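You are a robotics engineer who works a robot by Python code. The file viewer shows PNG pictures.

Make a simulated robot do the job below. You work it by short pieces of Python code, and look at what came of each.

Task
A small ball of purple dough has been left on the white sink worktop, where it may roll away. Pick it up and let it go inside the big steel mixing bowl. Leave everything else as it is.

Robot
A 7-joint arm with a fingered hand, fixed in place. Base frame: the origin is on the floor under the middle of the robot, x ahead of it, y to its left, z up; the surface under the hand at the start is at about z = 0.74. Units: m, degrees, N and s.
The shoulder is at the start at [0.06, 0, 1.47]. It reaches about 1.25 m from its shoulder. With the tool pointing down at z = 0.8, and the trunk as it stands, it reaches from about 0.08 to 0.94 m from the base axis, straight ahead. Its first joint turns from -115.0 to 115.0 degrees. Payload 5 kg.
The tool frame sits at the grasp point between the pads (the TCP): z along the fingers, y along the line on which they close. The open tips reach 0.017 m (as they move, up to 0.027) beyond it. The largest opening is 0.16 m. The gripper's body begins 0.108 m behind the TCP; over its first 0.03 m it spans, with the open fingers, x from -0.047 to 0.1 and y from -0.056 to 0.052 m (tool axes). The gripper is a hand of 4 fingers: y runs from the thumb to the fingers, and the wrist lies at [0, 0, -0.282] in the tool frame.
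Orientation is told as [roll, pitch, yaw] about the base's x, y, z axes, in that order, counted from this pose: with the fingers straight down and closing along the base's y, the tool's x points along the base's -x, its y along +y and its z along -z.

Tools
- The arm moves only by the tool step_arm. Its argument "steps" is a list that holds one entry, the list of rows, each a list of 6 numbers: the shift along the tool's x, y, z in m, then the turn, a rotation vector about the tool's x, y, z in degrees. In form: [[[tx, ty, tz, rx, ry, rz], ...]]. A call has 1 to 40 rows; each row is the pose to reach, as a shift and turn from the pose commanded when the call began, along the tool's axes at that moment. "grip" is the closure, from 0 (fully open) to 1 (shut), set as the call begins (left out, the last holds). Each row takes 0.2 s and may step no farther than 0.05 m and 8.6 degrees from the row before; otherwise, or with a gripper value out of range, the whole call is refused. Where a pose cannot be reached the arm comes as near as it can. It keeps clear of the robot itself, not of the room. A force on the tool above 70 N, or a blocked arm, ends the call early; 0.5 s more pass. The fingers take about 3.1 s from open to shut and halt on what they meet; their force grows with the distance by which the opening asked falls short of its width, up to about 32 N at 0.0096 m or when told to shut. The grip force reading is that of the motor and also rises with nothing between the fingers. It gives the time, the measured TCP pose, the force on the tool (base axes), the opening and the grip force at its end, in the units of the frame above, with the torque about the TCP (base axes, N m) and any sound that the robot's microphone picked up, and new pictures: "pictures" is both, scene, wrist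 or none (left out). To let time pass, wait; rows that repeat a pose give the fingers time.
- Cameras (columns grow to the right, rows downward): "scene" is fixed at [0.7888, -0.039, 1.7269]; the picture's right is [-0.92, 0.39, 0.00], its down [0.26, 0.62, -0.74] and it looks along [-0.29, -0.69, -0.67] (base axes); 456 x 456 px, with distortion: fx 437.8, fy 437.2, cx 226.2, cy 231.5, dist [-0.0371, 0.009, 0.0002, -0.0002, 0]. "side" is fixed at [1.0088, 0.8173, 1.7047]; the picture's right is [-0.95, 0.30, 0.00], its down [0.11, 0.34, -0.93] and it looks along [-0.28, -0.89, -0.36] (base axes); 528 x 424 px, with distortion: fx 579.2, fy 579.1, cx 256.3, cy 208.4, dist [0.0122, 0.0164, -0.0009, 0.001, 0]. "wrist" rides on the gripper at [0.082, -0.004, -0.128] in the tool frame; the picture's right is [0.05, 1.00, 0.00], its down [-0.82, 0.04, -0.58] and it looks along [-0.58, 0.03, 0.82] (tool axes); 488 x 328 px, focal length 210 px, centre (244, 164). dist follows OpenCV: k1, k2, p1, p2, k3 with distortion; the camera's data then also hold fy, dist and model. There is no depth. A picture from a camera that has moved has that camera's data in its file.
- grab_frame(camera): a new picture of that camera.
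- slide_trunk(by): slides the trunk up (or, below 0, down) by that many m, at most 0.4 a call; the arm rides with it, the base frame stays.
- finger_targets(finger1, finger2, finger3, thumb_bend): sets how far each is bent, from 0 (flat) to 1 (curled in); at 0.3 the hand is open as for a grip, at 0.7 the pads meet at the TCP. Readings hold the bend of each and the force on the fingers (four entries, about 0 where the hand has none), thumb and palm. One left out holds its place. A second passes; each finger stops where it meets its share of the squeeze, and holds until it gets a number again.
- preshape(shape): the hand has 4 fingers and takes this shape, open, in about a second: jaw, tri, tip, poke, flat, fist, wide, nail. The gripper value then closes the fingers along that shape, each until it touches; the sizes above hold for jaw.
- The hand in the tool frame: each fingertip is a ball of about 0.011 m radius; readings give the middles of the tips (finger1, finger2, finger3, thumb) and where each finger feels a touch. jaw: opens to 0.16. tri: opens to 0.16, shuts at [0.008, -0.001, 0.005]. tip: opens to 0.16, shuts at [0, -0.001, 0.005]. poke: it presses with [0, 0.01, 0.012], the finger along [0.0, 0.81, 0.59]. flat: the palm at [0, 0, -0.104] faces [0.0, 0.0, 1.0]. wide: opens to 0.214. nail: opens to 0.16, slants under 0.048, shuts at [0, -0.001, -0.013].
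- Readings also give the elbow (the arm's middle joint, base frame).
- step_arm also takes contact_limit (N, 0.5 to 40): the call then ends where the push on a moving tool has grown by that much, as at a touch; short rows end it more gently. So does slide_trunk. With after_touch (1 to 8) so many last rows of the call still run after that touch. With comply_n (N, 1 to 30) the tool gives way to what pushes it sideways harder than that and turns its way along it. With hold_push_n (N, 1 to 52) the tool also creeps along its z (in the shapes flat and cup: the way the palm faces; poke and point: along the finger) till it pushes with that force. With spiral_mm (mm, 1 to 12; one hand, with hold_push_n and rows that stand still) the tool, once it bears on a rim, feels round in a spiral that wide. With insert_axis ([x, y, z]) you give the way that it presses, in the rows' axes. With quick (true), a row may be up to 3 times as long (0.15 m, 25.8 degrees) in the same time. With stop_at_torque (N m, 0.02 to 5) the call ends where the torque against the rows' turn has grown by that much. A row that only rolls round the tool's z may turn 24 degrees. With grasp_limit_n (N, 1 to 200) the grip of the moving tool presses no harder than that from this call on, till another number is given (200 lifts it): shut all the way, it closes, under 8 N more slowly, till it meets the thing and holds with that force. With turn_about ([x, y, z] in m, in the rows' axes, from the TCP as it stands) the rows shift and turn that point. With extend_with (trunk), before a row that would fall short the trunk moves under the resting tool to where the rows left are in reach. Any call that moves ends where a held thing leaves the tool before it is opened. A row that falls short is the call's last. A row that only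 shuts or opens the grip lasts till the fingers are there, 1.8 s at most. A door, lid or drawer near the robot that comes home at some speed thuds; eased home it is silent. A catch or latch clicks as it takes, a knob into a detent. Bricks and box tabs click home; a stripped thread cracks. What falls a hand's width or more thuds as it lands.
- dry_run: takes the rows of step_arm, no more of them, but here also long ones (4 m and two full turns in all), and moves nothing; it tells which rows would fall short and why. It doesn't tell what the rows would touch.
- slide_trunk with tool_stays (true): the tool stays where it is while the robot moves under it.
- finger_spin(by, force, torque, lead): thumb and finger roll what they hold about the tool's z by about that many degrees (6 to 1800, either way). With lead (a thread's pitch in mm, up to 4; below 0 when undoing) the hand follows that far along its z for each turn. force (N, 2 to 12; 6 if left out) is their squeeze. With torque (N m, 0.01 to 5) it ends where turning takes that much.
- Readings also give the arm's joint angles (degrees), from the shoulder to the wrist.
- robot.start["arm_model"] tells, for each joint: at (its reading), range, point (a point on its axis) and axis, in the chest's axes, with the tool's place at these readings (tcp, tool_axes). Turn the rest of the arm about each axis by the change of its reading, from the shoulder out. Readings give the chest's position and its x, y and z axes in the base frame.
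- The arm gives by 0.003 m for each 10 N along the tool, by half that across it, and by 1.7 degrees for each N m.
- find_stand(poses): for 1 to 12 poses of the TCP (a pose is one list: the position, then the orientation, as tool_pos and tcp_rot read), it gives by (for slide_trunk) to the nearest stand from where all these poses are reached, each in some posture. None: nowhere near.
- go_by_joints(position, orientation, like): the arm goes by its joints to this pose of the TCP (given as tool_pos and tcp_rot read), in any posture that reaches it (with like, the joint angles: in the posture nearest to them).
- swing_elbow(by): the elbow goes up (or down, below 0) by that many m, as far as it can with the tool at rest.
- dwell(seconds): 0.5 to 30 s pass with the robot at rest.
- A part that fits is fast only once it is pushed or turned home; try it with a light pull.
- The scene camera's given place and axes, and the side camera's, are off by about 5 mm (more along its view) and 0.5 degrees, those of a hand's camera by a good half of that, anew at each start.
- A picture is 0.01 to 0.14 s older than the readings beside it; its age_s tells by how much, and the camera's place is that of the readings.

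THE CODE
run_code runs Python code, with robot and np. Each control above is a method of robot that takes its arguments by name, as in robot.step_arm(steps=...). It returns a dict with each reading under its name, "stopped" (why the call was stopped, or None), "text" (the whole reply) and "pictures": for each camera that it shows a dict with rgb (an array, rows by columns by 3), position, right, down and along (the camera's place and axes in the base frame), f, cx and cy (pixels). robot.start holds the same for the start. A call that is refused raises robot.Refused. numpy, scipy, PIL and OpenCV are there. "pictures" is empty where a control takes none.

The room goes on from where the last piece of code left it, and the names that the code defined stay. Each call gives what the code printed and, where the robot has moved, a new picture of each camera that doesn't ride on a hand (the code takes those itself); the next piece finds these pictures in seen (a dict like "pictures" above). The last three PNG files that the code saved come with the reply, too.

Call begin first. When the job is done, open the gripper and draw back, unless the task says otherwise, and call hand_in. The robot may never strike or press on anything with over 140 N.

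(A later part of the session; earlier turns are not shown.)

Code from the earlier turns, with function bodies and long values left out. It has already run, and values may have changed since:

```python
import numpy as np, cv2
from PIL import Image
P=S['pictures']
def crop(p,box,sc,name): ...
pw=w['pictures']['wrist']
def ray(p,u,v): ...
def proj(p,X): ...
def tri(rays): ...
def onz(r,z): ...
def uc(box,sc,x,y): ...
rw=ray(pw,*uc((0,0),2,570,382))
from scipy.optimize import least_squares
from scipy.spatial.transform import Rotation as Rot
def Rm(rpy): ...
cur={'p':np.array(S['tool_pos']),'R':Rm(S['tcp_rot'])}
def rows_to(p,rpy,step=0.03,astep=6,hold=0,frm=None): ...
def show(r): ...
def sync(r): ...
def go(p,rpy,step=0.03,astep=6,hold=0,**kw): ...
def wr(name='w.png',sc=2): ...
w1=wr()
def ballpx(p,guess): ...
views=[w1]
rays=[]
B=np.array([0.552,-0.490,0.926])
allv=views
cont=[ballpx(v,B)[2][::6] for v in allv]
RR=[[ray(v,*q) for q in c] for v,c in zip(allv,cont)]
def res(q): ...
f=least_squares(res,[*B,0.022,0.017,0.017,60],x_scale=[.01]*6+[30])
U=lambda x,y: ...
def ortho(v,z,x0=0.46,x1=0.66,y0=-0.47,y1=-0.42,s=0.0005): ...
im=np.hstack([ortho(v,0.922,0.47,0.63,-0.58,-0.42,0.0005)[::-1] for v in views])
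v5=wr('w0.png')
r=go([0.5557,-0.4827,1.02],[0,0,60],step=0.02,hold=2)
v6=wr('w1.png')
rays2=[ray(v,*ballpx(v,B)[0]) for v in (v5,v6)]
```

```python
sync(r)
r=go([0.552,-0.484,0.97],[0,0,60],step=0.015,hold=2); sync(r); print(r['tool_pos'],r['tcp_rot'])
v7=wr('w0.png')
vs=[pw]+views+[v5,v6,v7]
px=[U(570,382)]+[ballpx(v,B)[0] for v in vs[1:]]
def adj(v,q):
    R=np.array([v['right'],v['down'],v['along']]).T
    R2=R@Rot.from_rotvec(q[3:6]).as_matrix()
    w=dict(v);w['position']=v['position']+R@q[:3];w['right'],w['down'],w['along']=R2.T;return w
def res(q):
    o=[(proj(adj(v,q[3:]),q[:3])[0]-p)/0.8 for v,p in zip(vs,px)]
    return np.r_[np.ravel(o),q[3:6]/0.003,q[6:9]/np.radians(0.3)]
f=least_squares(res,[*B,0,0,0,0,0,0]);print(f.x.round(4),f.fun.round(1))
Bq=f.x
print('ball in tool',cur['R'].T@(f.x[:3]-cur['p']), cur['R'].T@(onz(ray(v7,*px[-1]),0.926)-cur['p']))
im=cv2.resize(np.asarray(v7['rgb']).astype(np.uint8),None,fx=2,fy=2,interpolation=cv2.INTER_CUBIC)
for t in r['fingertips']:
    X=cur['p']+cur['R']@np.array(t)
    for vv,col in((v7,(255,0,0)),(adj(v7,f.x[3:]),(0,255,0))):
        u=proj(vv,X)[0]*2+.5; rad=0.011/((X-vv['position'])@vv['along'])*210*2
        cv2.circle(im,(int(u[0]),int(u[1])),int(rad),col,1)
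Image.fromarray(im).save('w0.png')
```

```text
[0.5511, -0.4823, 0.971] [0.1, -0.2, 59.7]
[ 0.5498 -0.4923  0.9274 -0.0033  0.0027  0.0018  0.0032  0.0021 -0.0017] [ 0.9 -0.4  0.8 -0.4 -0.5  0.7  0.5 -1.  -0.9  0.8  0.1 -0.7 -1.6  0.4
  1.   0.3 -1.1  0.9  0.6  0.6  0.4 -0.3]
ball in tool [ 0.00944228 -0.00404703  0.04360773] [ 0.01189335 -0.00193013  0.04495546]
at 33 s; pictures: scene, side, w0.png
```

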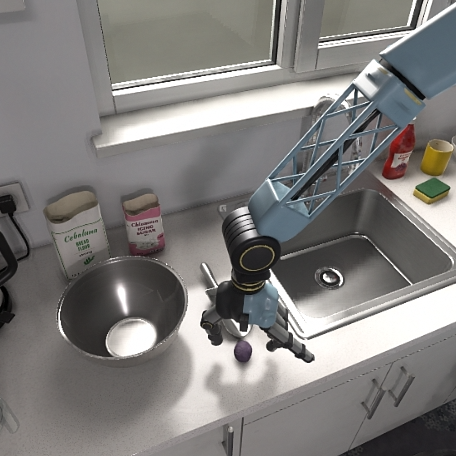

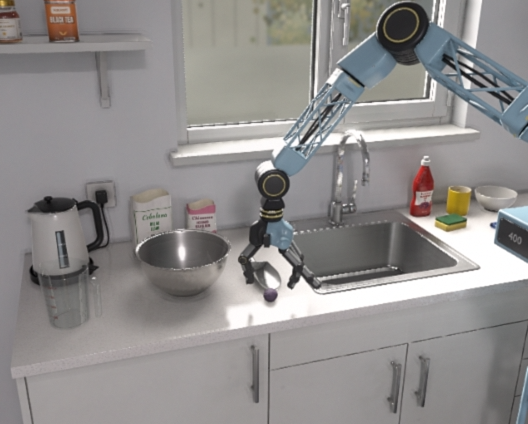

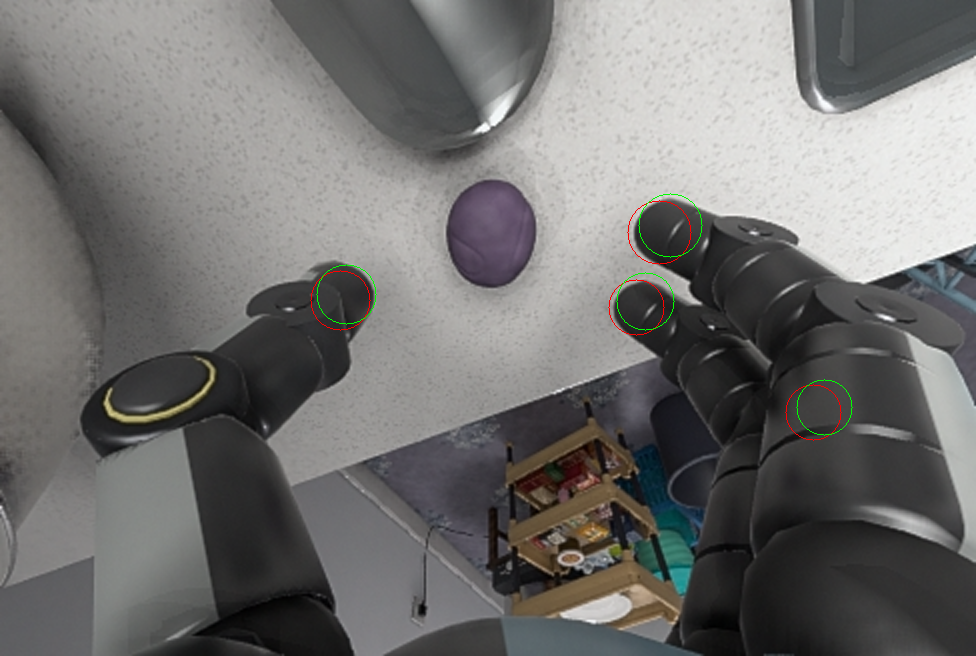

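```python
r=robot.step_arm(steps=[[[0.003,-0.002,0.01,0,0,0],[0.003,-0.002,0.02,0,0,0],[0.003,-0.002,0.028,0,0,0]]+[[0.003,-0.002,0.028,0,0,0]]*2],grip=0.56,contact_limit=4); show(r)
if not r['stopped']:
    r=robot.step_arm(steps=[[[0,0,0.002*i,0,0,0] for i in range(1,12)]],contact_limit=2.5); print(r['text'])
v8=wr('w0.png')
```

```text
stopped : None
time_s : 34.2
tool_pos : [0.5516, -0.4866, 0.9431]
tcp_rot : [0.1, -0.2, 59.7]
force : [0.4, -0.1, 0.4]
grip_width : 0.0711
finger_force : 0.1
finger forces : [0.0, 0.0, 0.0, 0.1, 0.0, 0.1]
fingertips : [[0.0305, 0.046, 0.0074], [0.0005, 0.0456, 0.0071], [-0.0302, 0.1251, -0.0143], [0.0002, -0.0487, 0.004]]
joint angles : [65.3, 60.8, 28.7, 95.8, -45.5, 35.8, -160.5]
elbow : [0.2711, -0.4046, 1.5789]
time_s: 36.5
tool_pos: [0.552, -0.4873, 0.9289]
tcp_rot: [0.2, -0.1, 59.7]
force: [-0.4, 0.9, 1.1]
ft_torque: [-0.03, 0.03, -0.03]
grip_width: 0.0712
finger_force: 0.1
shape: tri
bend: [0.52, 0.52, 0.02, 0.52]
finger forces: [0.7, 0.1, 0.0, 0.1, 0.0, 0.0]
fingertips: [[0.0305, 0.046, 0.0074], [0.0005, 0.0456, 0.0071], [-0.0302, 0.1251, -0.0143], [0.0002, -0.0487, 0.004]]
touch: [[0.0365, 0.0466, 0.0192], -, -, -]
joint angles: [64.8, 62.0, 28.0, 95.3, -46.0, 35.1, -160.1]
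elbow: [0.276, -0.4064, 1.5707]
joints allow a turn about the tool's z of: [360.0, -20.0]
trunk travel left (down, up): [-0.726, 0.264]
chest position: [-0.0009, 0.0002, 1.3704]
chest axes: [[1.0, 0.0, 0.0], [0.0, 1.0, 0.0002], [0.0, -0.0002, 1.0]]
stopped in row 9: the force on the tool changed by as much as was asked; the commanded pose now lies on the row's line, as far along as the tool got
at 36 s; pictures: scene, side, w0.png
```

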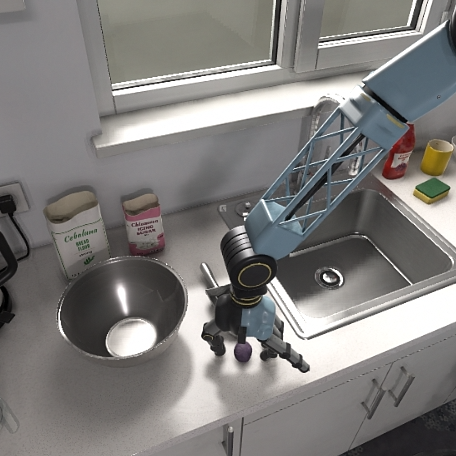

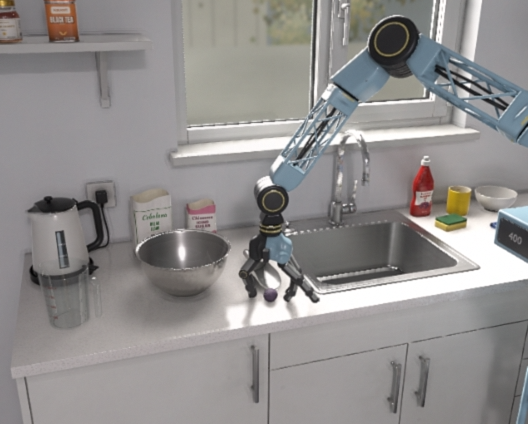

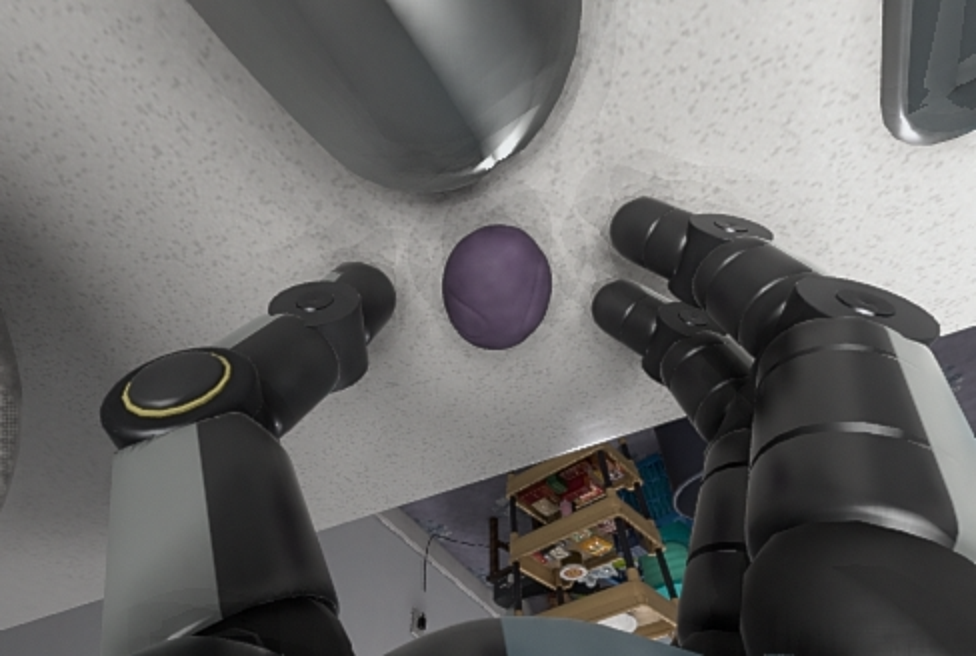

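```python
r=robot.step_arm(steps=[[[-0.0015,0,-0.002,0,0,0]]*2]); print(r['tool_pos'],r['force'])
r=robot.step_arm(steps=[[[0]*6]*4],grip=0.7,grasp_limit_n=4); print(r['grip_width'],r['force'],r['finger forces'])
r=robot.step_arm(steps=[[[0]*6]*10],grip=1.0,grasp_limit_n=4); print(r['text'])
v9=wr('w0.png')
```

```text
[0.5515, -0.4855, 0.9316] [0.3, -1.0, -0.5]
0.0482 [-0.6, 1.0, -0.1] [0.0, 0.0, 0.1, 0.0, 0.1, 0.1]
time_s: 41.8
tool_pos: [0.5515, -0.4855, 0.9316]
tcp_rot: [0.2, -0.2, 59.7]
force: [0.1, 0.5, -0.2]
mean force: [-0.15, 0.1, 0.39]
ft_torque: [-0.01, 0.03, 0.01]
grip_width: 0.0107
finger_force: 3.9
shape: tri
bend: [0.71, 0.66, 0.13, 0.65]
finger forces: [0.1, 0.0, 0.0, 0.0, 0.0, 0.0]
fingertips: [[0.0299, 0.0062, 0.006], [0.0001, 0.0184, 0.0056], [-0.0308, 0.1121, -0.005], [0.0, -0.0219, 0.0044]]
joint angles: [64.8, 61.7, 28.1, 95.6, -46.0, 35.0, -160.0]
elbow: [0.2728, -0.407, 1.5751]
joints allow a turn about the tool's z of: [360.0, -20.0]
trunk travel left (down, up): [-0.726, 0.264]
chest position: [-0.0008, 0.0001, 1.3704]
chest axes: [[1.0, 0.0, 0.0], [0.0, 1.0, 0.0002], [0.0, -0.0002, 1.0]]
at 42 s; pictures: scene, side, w0.png
```

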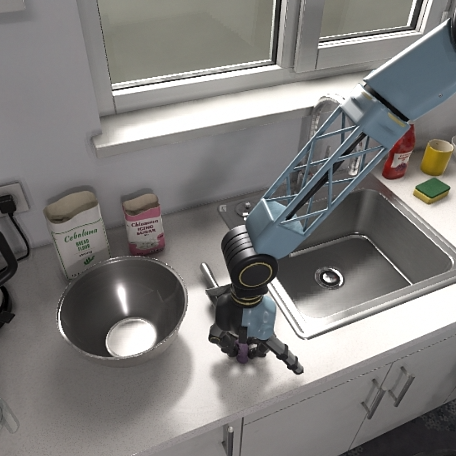

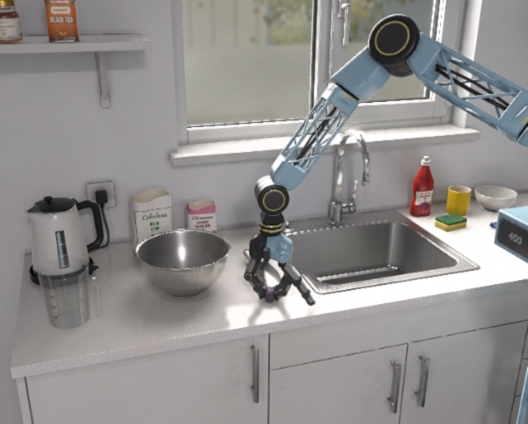

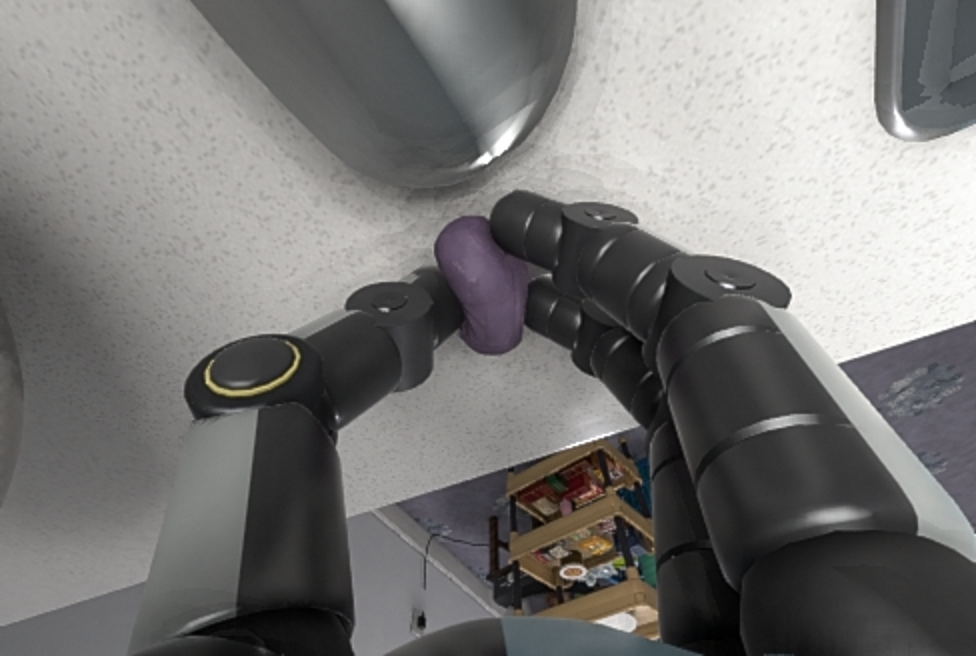

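```python
r=robot.step_arm(steps=[[[0,0,-0.004,0,0,0],[0,0,-0.01,0,0,0],[0,0,-0.02,0,0,0],[0,0,-0.025,0,0,0]]]); print(r['text'])
v9=wr('w0.png')
```

```text
time_s: 42.9
tool_pos: [0.5518, -0.4841, 0.9563]
tcp_rot: [0.2, -0.1, 59.8]
force: [-0.3, -0.3, -0.1]
ft_torque: [-0.03, 0.01, 0.03]
grip_width: 0.0102
finger_force: 4.4
shape: tri
bend: [0.72, 0.67, 0.18, 0.66]
finger forces: [0.0, 0.0, 0.0, 0.0, 0.1, 0.0]
fingertips: [[0.0305, 0.0046, 0.0057], [-0.0005, 0.0176, 0.0061], [-0.0308, 0.1066, -0.0011], [0.0006, -0.0204, 0.0039]]
joint angles: [65.6, 59.5, 29.2, 96.7, -45.0, 36.4, -160.6]
elbow: [0.2638, -0.3976, 1.5918]
joints allow a turn about the tool's z of: [360.0, -20.0]
trunk travel left (down, up): [-0.726, 0.264]
chest position: [-0.0008, 0.0001, 1.3704]
chest axes: [[1.0, 0.0, -0.0001], [0.0, 1.0, 0.0002], [0.0001, -0.0002, 1.0]]
at 43 s; pictures: scene, side, w0.png
```

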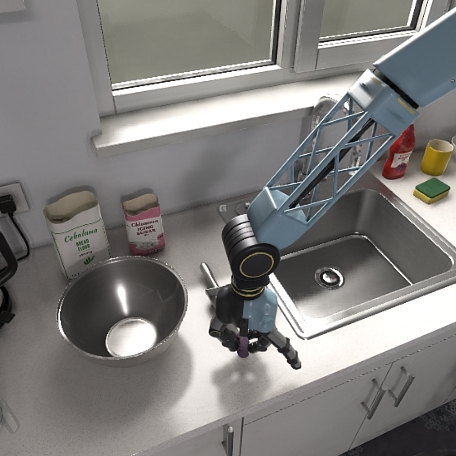

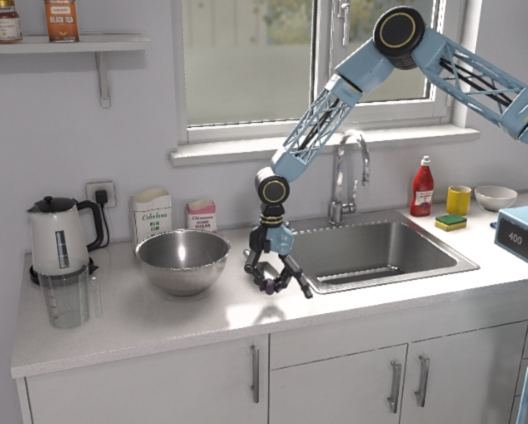

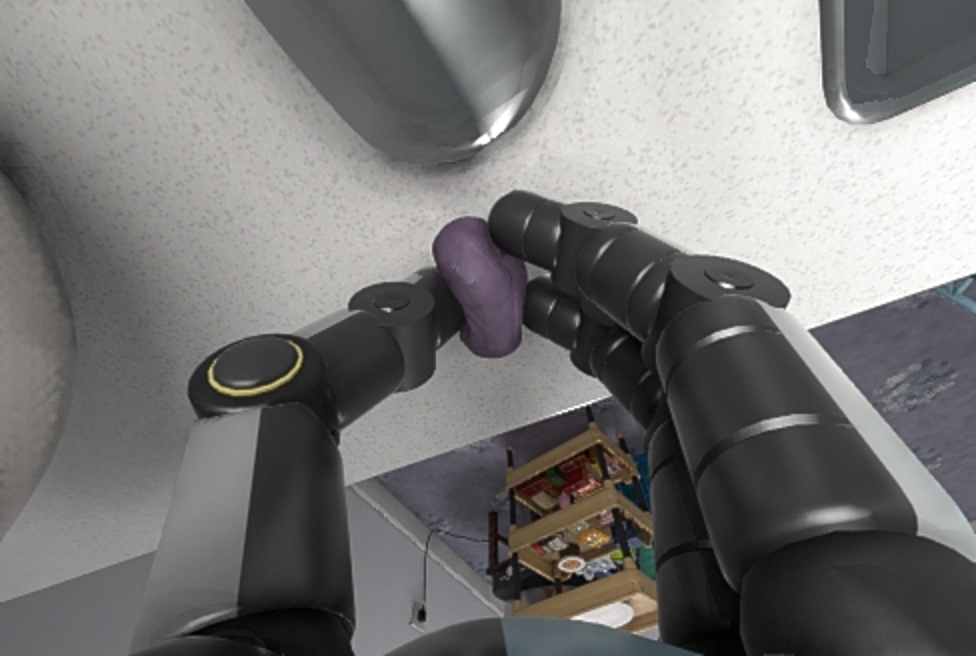

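```python
sync(r)
r=robot.step_arm(steps=[rows_to([0.552,-0.486,1.10],[0,0,60],step=0.025)],grasp_limit_n=2.5); sync(r); print(r['stopped'],r['tool_pos'],r['grip_width'],r['fingertips'])
va=wr('w0.png')
assert not r['stopped']
r=robot.step_arm(steps=[rows_to([0.76,-0.625,1.10],[0,0,30],step=0.025,hold=1)]); sync(r); show(r)
vb=wr('w1.png')
```

```text
None [0.5503, -0.4853, 1.0987] 0.0098 [[0.0305, 0.0046, 0.0057], [-0.0004, 0.0176, 0.0069], [-0.0296, 0.1123, -0.0053], [0.0006, -0.0204, 0.0039]]
stopped : None
time_s : 47.4
tool_pos : [0.7591, -0.6272, 1.1011]
tcp_rot : [0.1, -0.1, 30.0]
force : [-0.1, -0.1, -0.1]
grip_width : 0.0098
finger_force : 2.3
finger forces : [0.0, 0.0, 0.1, 0.0, 0.0, 0.0]
fingertips : [[0.0305, 0.0046, 0.0057], [-0.0005, 0.0169, 0.0059], [-0.0301, 0.1134, -0.0064], [0.0006, -0.0204, 0.0039]]
joint angles : [50.8, 74.2, 31.2, 36.1, -31.2, 74.6, -152.4]
elbow : [0.3874, -0.3663, 1.4698]
at 47 s; pictures: scene, side, w0.png, w1.png
```

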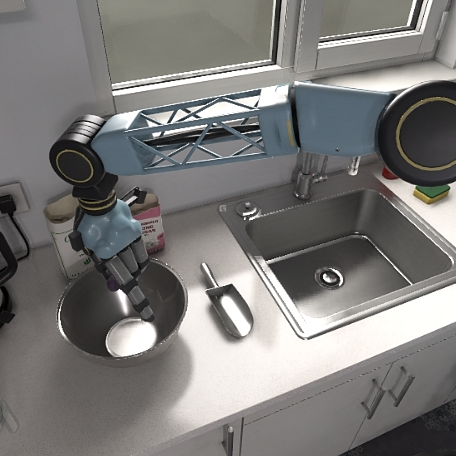

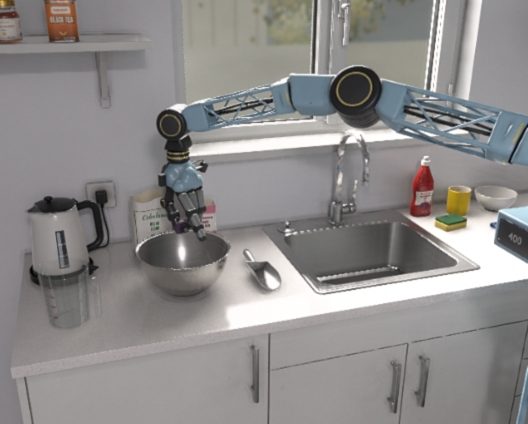

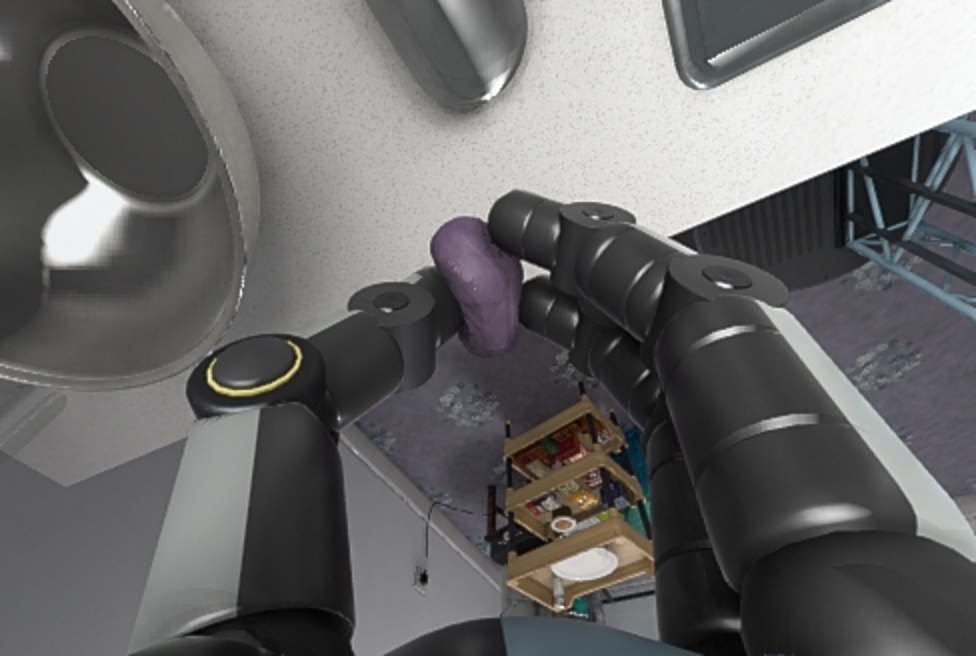

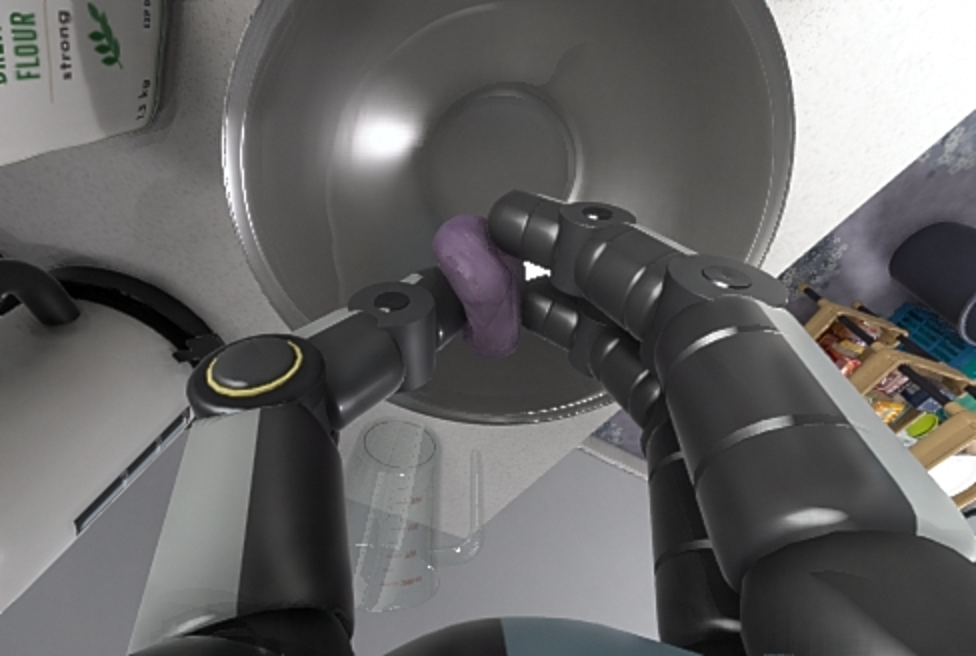

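```python
dat=[(adj(vb,Bq[3:]),[(222,170),(240,45),(245,275),(400,406),(500,424),(600,408),(772,240),(795,130),(770,10)]),
(adj(va,Bq[3:]),[(130,0),(200,100),(244,220),(230,320),(100,390),(20,384)]),
(adj(views[3],Bq[3:]),[(525,505),(560,445),(640,392),(550,565),(640,596)]),
(adj(w1,Bq[3:]),[(538,445),(570,385),(660,332),(560,500),(660,530)])]
def res(q):
    return [np.hypot(*(onz(ray(v,*U(*p)),q[2])[:2]-q[:2]))-q[3] for v,ps in dat for p in ps]
f=least_squares(res,[0.76,-0.63,1.03,0.13]);print(f.x,np.round(f.fun,3))
print('bottom',onz(ray(adj(vb,Bq[3:]),*U(497,163)),0.913),onz(ray(adj(va,Bq[3:]),*U(128,115)),0.913))
r=robot.finger_targets(finger3=0.5); show(r)
vc=wr('w0.png')
```

```text
[ 0.7587231  -0.62423405  1.03846092  0.13089028] [-0.002 -0.003  0.002 -0.001 -0.002  0.    -0.001 -0.001 -0.001 -0.001
  0.001  0.002 -0.    -0.     0.001 -0.001  0.     0.002 -0.001 -0.
  0.     0.001  0.001  0.001  0.005]
bottom [ 0.75518282 -0.62808281  0.913     ] [ 0.75687092 -0.6262613   0.913     ]
stopped : None
time_s : 48.7
tool_pos : [0.76, -0.6279, 1.1007]
tcp_rot : [0.0, 0.0, 30.1]
force : [-0.3, -0.3, -0.4]
grip_width : 0.0252
finger_force : 0.1
finger forces : [0.1, 0.0, 0.0, 0.0, 0.0, 0.1]
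fingertips : [[0.0305, 0.0046, 0.0057], [-0.0005, 0.0169, 0.0059], [-0.029, 0.1053, 0.0007], [0.0006, -0.0204, 0.0039]]
joint angles : [50.8, 74.1, 31.2, 36.4, -31.2, 74.3, -152.3]
elbow : [0.3859, -0.367, 1.4728]
at 49 s; pictures: scene, side, w0.png
```

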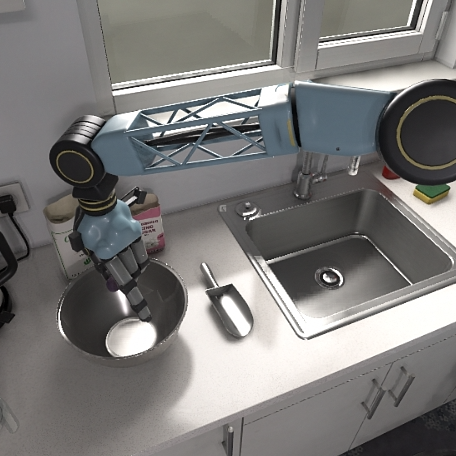

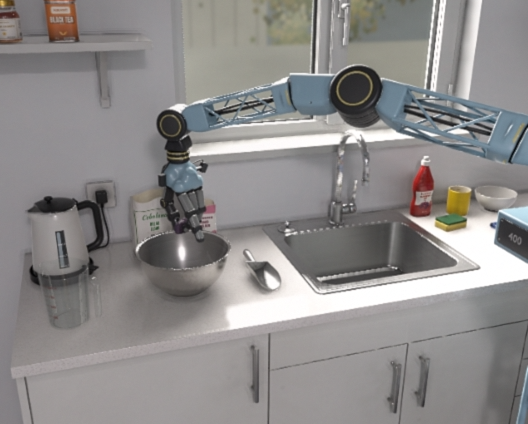

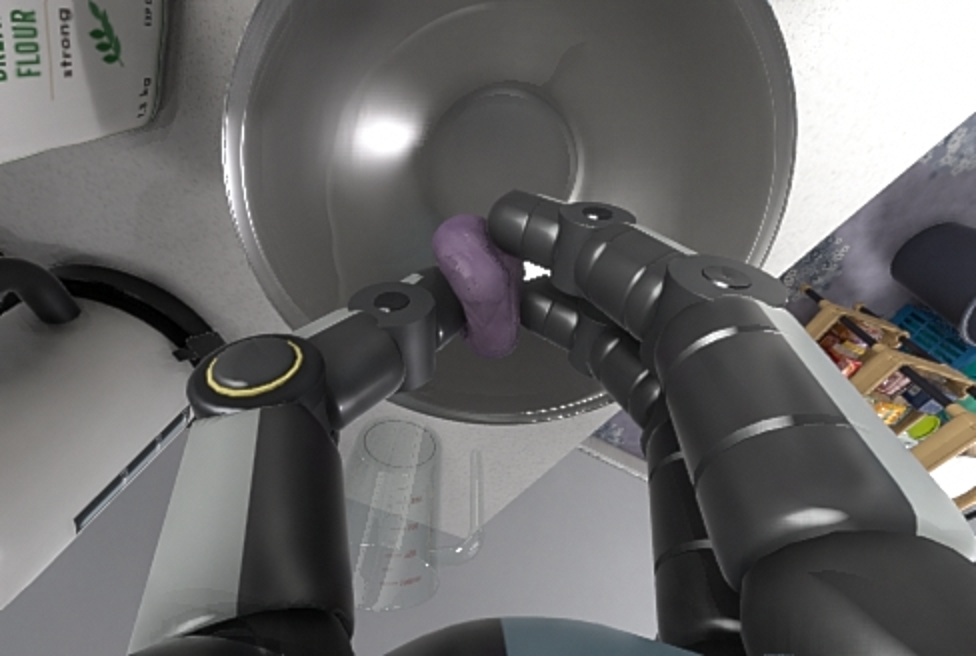

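```python
r=robot.dwell(seconds=2); print(r['text'])
```

```text
time_s: 50.7
tool_pos: [0.76, -0.6279, 1.1007]
tcp_rot: [0.0, 0.0, 30.1]
force: [-0.3, -0.2, -0.2]
mean force: [-0.31, 0.13, -0.2]
ft_torque: [-0.03, 0.0, -0.01]
grip_width: 0.0252
finger_force: 0.0
shape: fingers
bend: [0.72, 0.67, 0.32, 0.65]
finger forces: [0.1, 0.0, 0.0, 0.0, 0.0, 0.0]
fingertips: [[0.0305, 0.0046, 0.0057], [-0.0004, 0.0157, 0.0058], [-0.0302, 0.082, 0.0124], [0.0006, -0.0204, 0.0039]]
joint angles: [50.8, 74.1, 31.2, 36.4, -31.2, 74.3, -152.3]
elbow: [0.3859, -0.367, 1.4728]
trunk travel left (down, up): [-0.726, 0.264]
chest position: [-0.0001, -0.0006, 1.3698]
chest axes: [[1.0, 0.0, -0.0001], [0.0, 1.0, 0.0002], [0.0001, -0.0002, 1.0]]
at 51 s; pictures: scene, side
```

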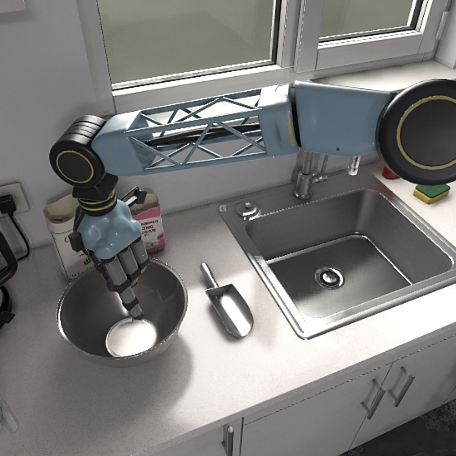

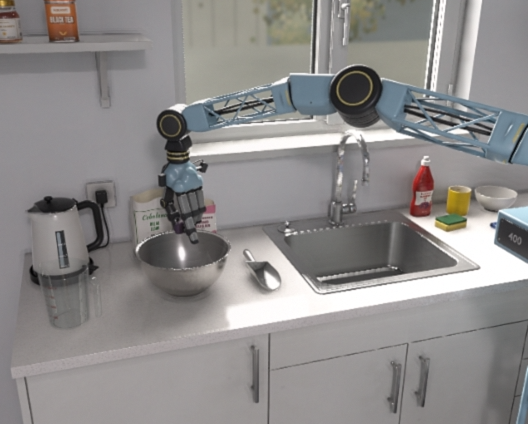

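```python
sync(r)
C=np.array([0.758,-0.626])
tgt=np.r_[C,0]+Rm([0,0,30])@np.array([0.0,-0.006,0])
r=go([tgt[0],tgt[1],1.03],[0,0,30],step=0.015,hold=10); sync(r); show(r)
print(robot.dry_run(steps=[rows_to([tgt[0],tgt[1],0.945],[0,0,30],step=0.01)])['text'])
if r['fingertips'][2][1]<0.06:
    r=robot.step_arm(steps=[rows_to([tgt[0],tgt[1],0.948],[0,0,30],step=0.005)],contact_limit=2.5); sync(r); print(r['text'])
vc=wr('w0.png')
```

```text
stopped : None
time_s : 53.8
tool_pos : [0.763, -0.6326, 1.0292]
tcp_rot : [0.0, 0.0, 29.6]
force : [-0.4, 0.1, 0.2]
grip_width : 0.0252
finger_force : 0.1
finger forces : [0.0, 0.1, 0.0, 0.0, 0.0, 0.0]
fingertips : [[0.0305, 0.0046, 0.0057], [-0.0004, 0.0157, 0.0058], [-0.0297, 0.0879, 0.008], [0.0006, -0.0204, 0.0039]]
joint angles : [49.5, 80.3, 30.1, 31.8, -31.3, 72.2, -153.1]
elbow : [0.3987, -0.3654, 1.4176]
every row is in reach
fingertips at the last pose, as now bent (base frame): [[0.732, -0.64, 0.94], [0.752, -0.615, 0.94], [0.742, -0.538, 0.938], [0.771, -0.647, 0.942]]
at 54 s; pictures: scene, side, w0.png
```

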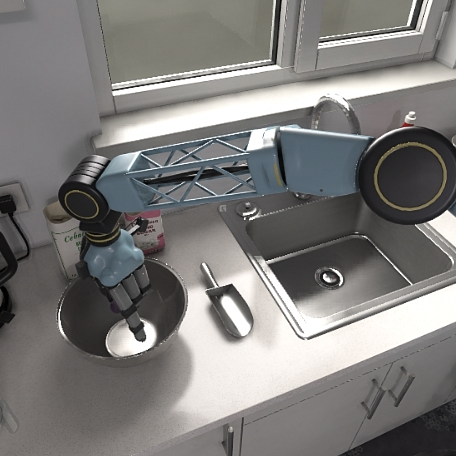

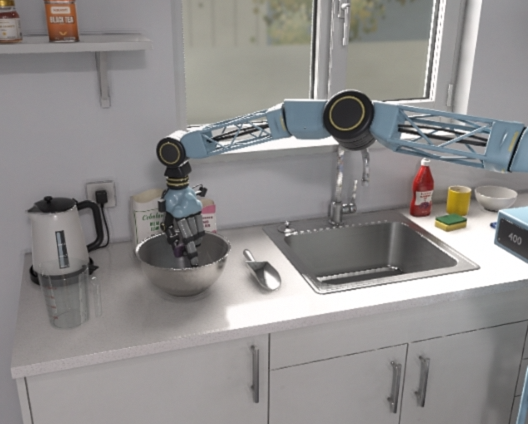

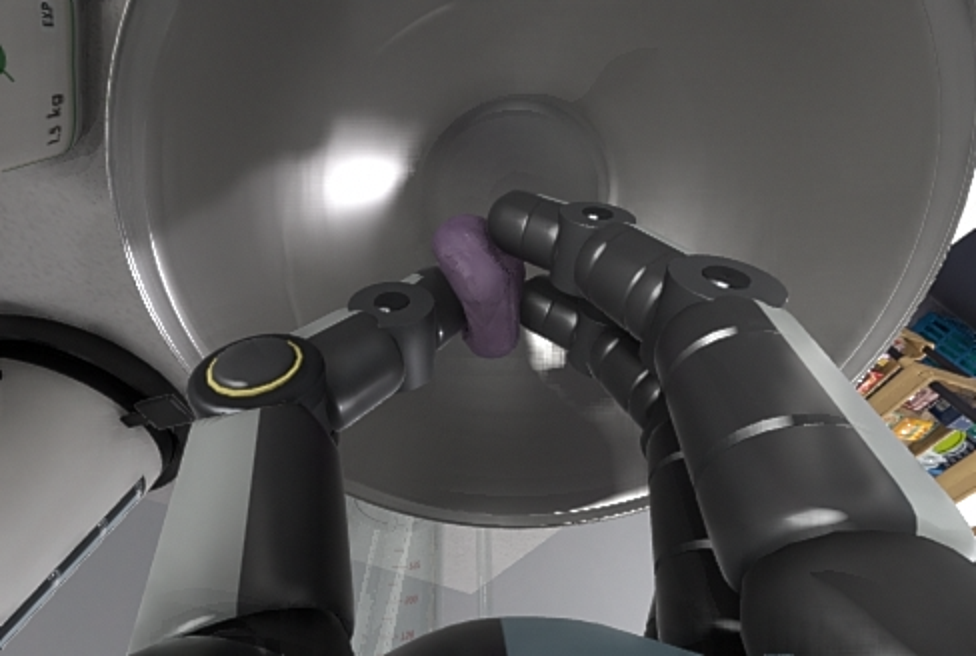

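```python
tgt=np.r_[C,0]+Rm([0,0,30])@np.array([0.004,-0.024,0])
r=go([tgt[0],tgt[1],1.01],[0,0,30],step=0.01,hold=1,contact_limit=3); sync(r)
r=robot.step_arm(steps=[rows_to([tgt[0],tgt[1],0.955],[0,0,30],step=0.005)],contact_limit=2.5); sync(r); print(r['text'])
vc=wr('w0.png')
```

```text
time_s: 59.2
tool_pos: [0.763, -0.6477, 0.9563]
tcp_rot: [-0.1, 0.3, 30.0]
force: [-0.6, 0.3, -1.0]
ft_torque: [0.0, 0.02, -0.04]
grip_width: 0.0252
finger_force: 0.1
shape: fingers
bend: [0.72, 0.67, 0.38, 0.65]
finger forces: [0.0, 0.1, 0.0, 0.0, 0.1, 0.0]
fingertips: [[0.0305, 0.0046, 0.0057], [-0.0004, 0.0157, 0.0058], [-0.0302, 0.0738, 0.01], [0.0006, -0.0204, 0.0039]]
joint angles: [44.6, 94.1, 27.8, 9.3, -28.8, 77.7, -160.1]
elbow: [0.4275, -0.3348, 1.2978]
joints allow a turn about the tool's z of: [0.0, 0.0]
trunk travel left (down, up): [-0.726, 0.264]
chest position: [-0.0, -0.0002, 1.3729]
chest axes: [[1.0, 0.0, -0.0001], [0.0, 1.0, 0.0002], [0.0001, -0.0002, 1.0]]
at 59 s; pictures: scene, side, w0.png
```

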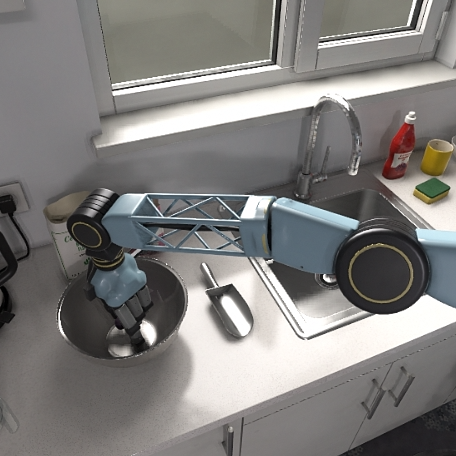

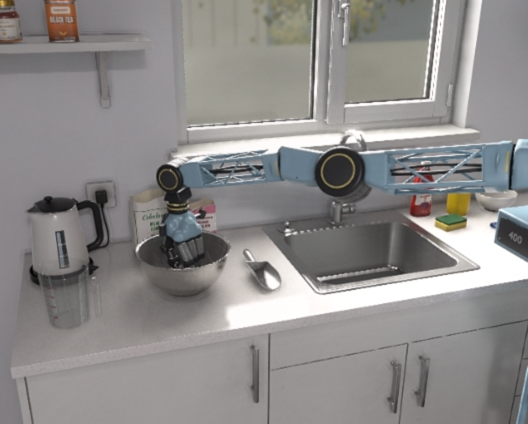

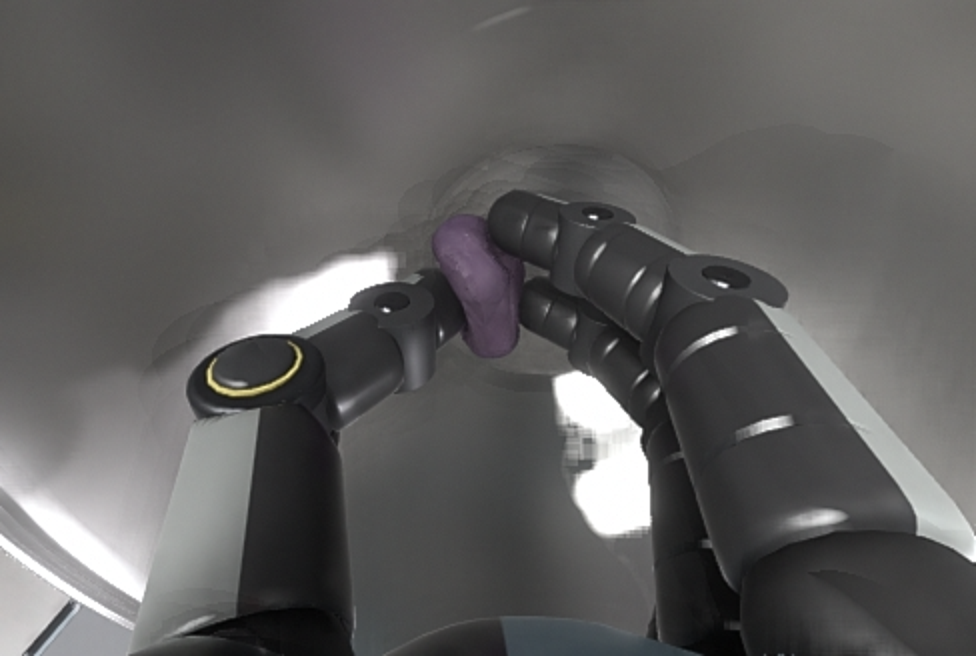

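```python
r=robot.slide_trunk(by=-0.008,contact_limit=2.5); print(r['stopped'],r['tool_pos'],r['force'])
r=robot.finger_targets(finger1=0.54,finger2=0.54,thumb_bend=0.56); print(r['text'])
r=robot.dwell(seconds=1.5); show(r); sync(r)
vc=wr('w0.png')
```

```text
None [0.7631, -0.6461, 0.9464] [-0.3, 0.0, -1.0]
time_s: 61.7
tool_pos: [0.7631, -0.6461, 0.9467]
tcp_rot: [-0.2, 0.2, 30.0]
force: [0.1, 0.2, 0.4]
mean force: [-0.01, 0.2, -0.2]
ft_torque: [0.01, 0.0, -0.02]
grip_width: 0.0309
finger_force: 0.0
shape: fingers
bend: [0.71, 0.66, 0.4, 0.63]
finger forces: [0.1, 0.1, 0.0, 0.0, 0.0, 0.1]
fingertips: [[0.0298, 0.0078, 0.0067], [-0.0002, 0.0183, 0.0069], [-0.0304, 0.0694, 0.0102], [-0.0001, -0.0258, 0.0039]]
joint angles: [44.7, 94.1, 28.1, 9.6, -29.0, 77.3, -160.1]
elbow: [0.4278, -0.334, 1.2903]
trunk travel left (down, up): [-0.718, 0.272]
chest position: [0.001, -0.0001, 1.3655]
chest axes: [[1.0, 0.0, -0.0001], [0.0, 1.0, 0.0002], [0.0001, -0.0002, 1.0]]
stopped : None
time_s : 63.2
tool_pos : [0.7631, -0.6461, 0.9467]
tcp_rot : [-0.2, 0.2, 30.0]
force : [0.5, 0.8, 1.0]
grip_width : 0.0401
finger_force : 0.0
finger forces : [0.0, 0.0, 0.1, 0.1, 0.1, 0.1]
fingertips : [[0.0304, 0.012, 0.006], [0.0, 0.0215, 0.007], [-0.0305, 0.0659, 0.0101], [-0.0007, -0.0347, 0.0036]]
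joint angles : [44.7, 94.1, 28.1, 9.6, -29.1, 77.3, -160.1]
elbow : [0.4278, -0.334, 1.2903]
at 63 s; pictures: scene, side, w0.png
```

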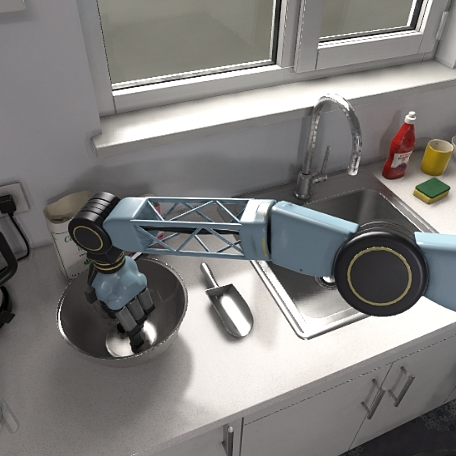

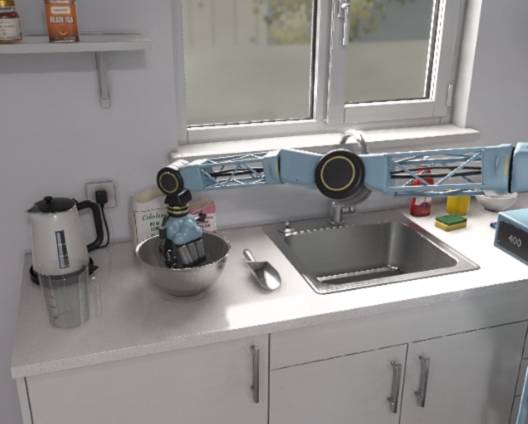

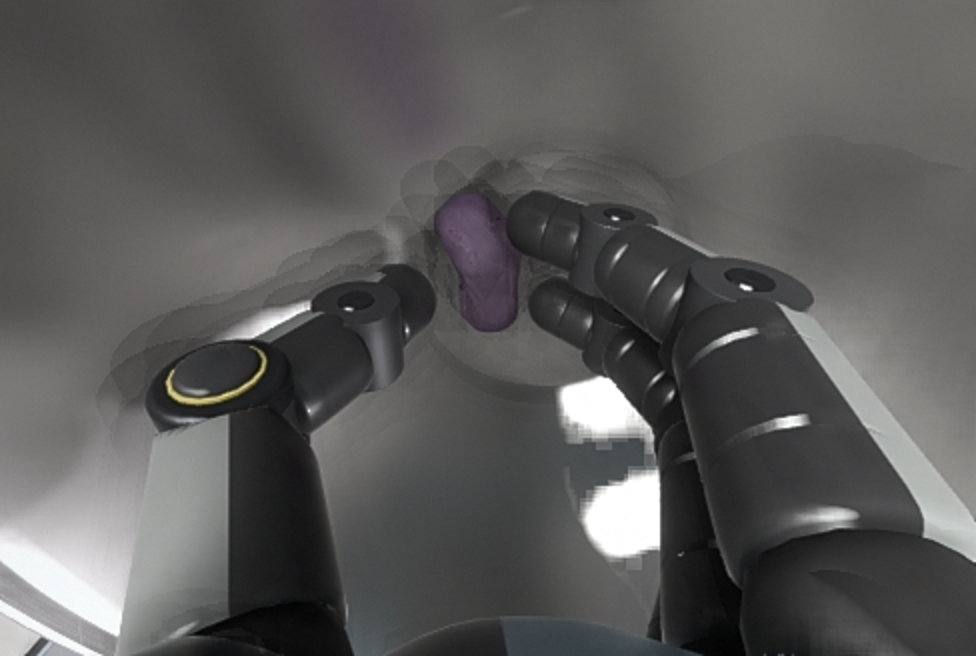

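```python
r=robot.dwell(seconds=2); print(r['fingertips'])
r=robot.step_arm(steps=[rows_to([0.762,-0.645,0.99],[0,0,30],step=0.008)],contact_limit=4); sync(r); print(r['stopped'],r['tool_pos'],r['force'])
vc=wr('w0.png')
assert not r['stopped']
r=robot.step_arm(steps=[rows_to([0.755,-0.635,1.13],[0,0,30],step=0.02,hold=1)]); sync(r); show(r)
vd=wr('w1.png')
```

```text
[[0.0301, 0.0167, 0.0069], [-0.0005, 0.027, 0.0073], [-0.0296, 0.0639, 0.01], [-0.0001, -0.0395, 0.0039]]
None [0.7611, -0.646, 0.9916] [-1.2, 0.5, -0.7]
stopped : None
time_s : 69.5
tool_pos : [0.7574, -0.6361, 1.1315]
tcp_rot : [0.0, -0.1, 30.0]
force : [-0.2, -0.5, 0.1]
grip_width : 0.0587
finger_force : 0.1
finger forces : [0.0, 0.0, 0.0, 0.1, 0.0, 0.1]
fingertips : [[0.0302, 0.0256, 0.0072], [-0.0001, 0.0349, 0.0086], [-0.0296, 0.0639, 0.01], [-0.0002, -0.0397, 0.0056]]
joint angles : [51.8, 74.0, 36.2, 33.6, -35.3, 78.5, -152.4]
elbow : [0.3799, -0.3691, 1.4704]
at 70 s; pictures: scene, side, w0.png, w1.png
```

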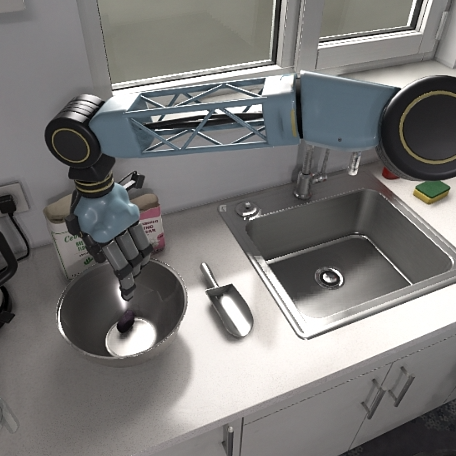

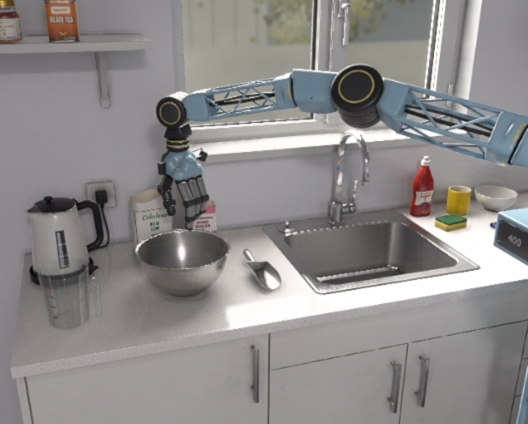

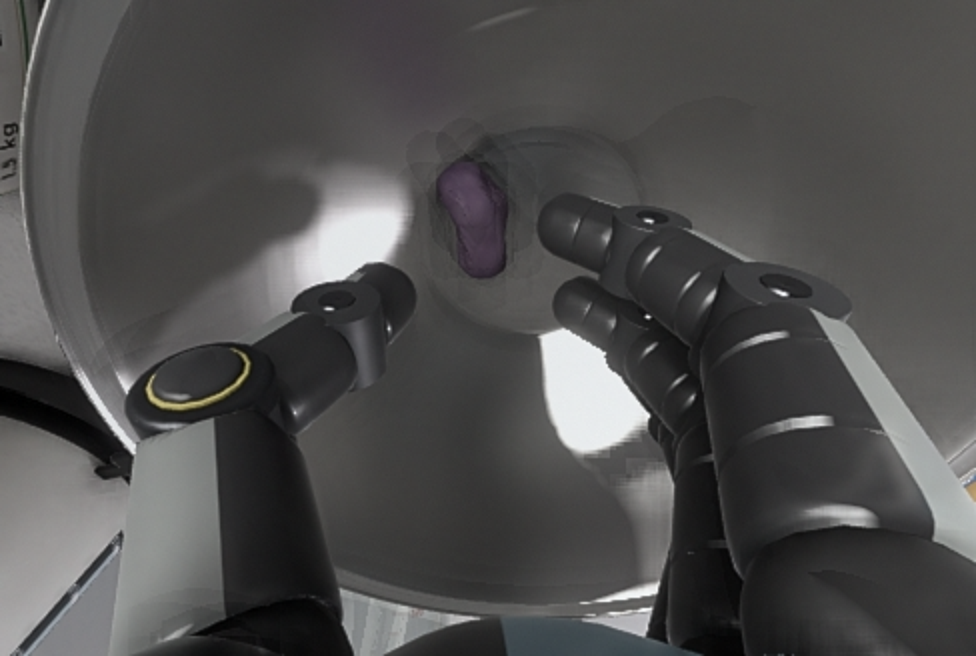

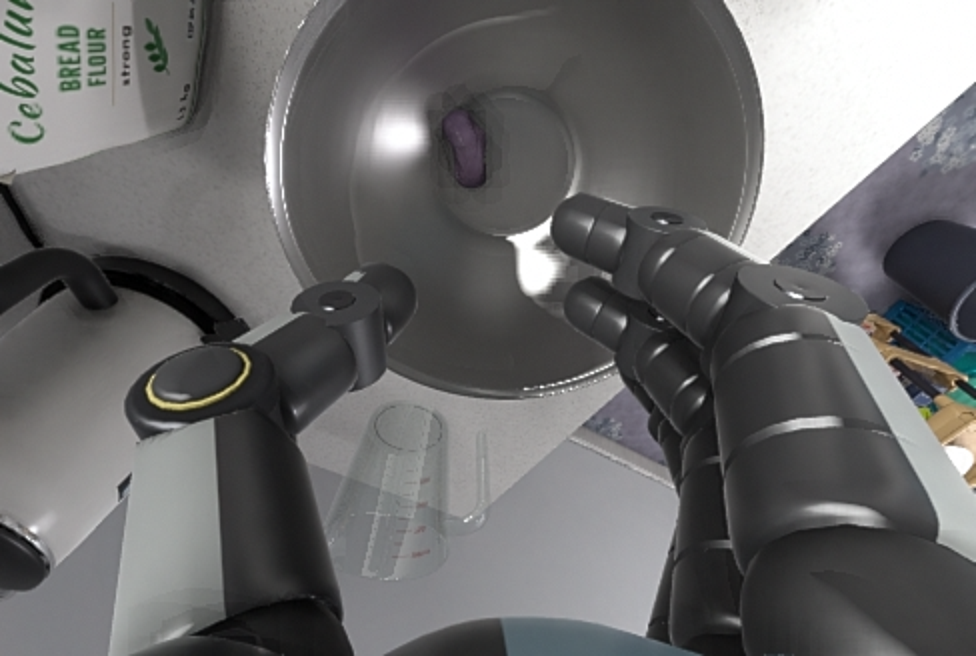

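```python
r=robot.step_arm(steps=[rows_to([0.50,-0.45,1.27],[0,0,0],hold=1)]); sync(r)
r=robot.preshape(shape='jaw')
r=robot.step_arm(steps=[[[0]*6]*5],grip=0,grasp_limit_n=200); show(r)
r=robot.dwell(seconds=2)
s=robot.grab_frame(camera='scene')['pictures']['scene']; d=robot.grab_frame(camera='side')['pictures']['side']
a=np.hstack([np.asarray(P['scene']['rgb'])[170:420,0:300],np.asarray(s['rgb'])[170:420,0:300]]).astype(np.uint8)
Image.fromarray(cv2.resize(a,None,fx=2.5,fy=2.5,interpolation=cv2.INTER_CUBIC)).save('cmp.png')
```

```text
stopped : None
time_s : 74.8
tool_pos : [0.4963, -0.4477, 1.2685]
tcp_rot : [0.0, 0.0, 0.1]
force : [-0.8, 0.3, 0.6]
grip_width : 0.1589
finger_force : 0.1
finger forces : [0.1, 0.1, 0.0, 0.0, 0.0, 0.0]
fingertips : [[0.0297, 0.0897, 0.0059], [0.0004, 0.0912, 0.0056], [-0.0304, 0.0907, 0.0061], [0.0001, -0.0918, 0.0039]]
joint angles : [74.1, 27.9, 36.8, 105.2, -20.4, 53.7, -118.3]
elbow : [0.1569, -0.2475, 1.7904]
at 77 s; pictures: scene, side, cmp.png
```

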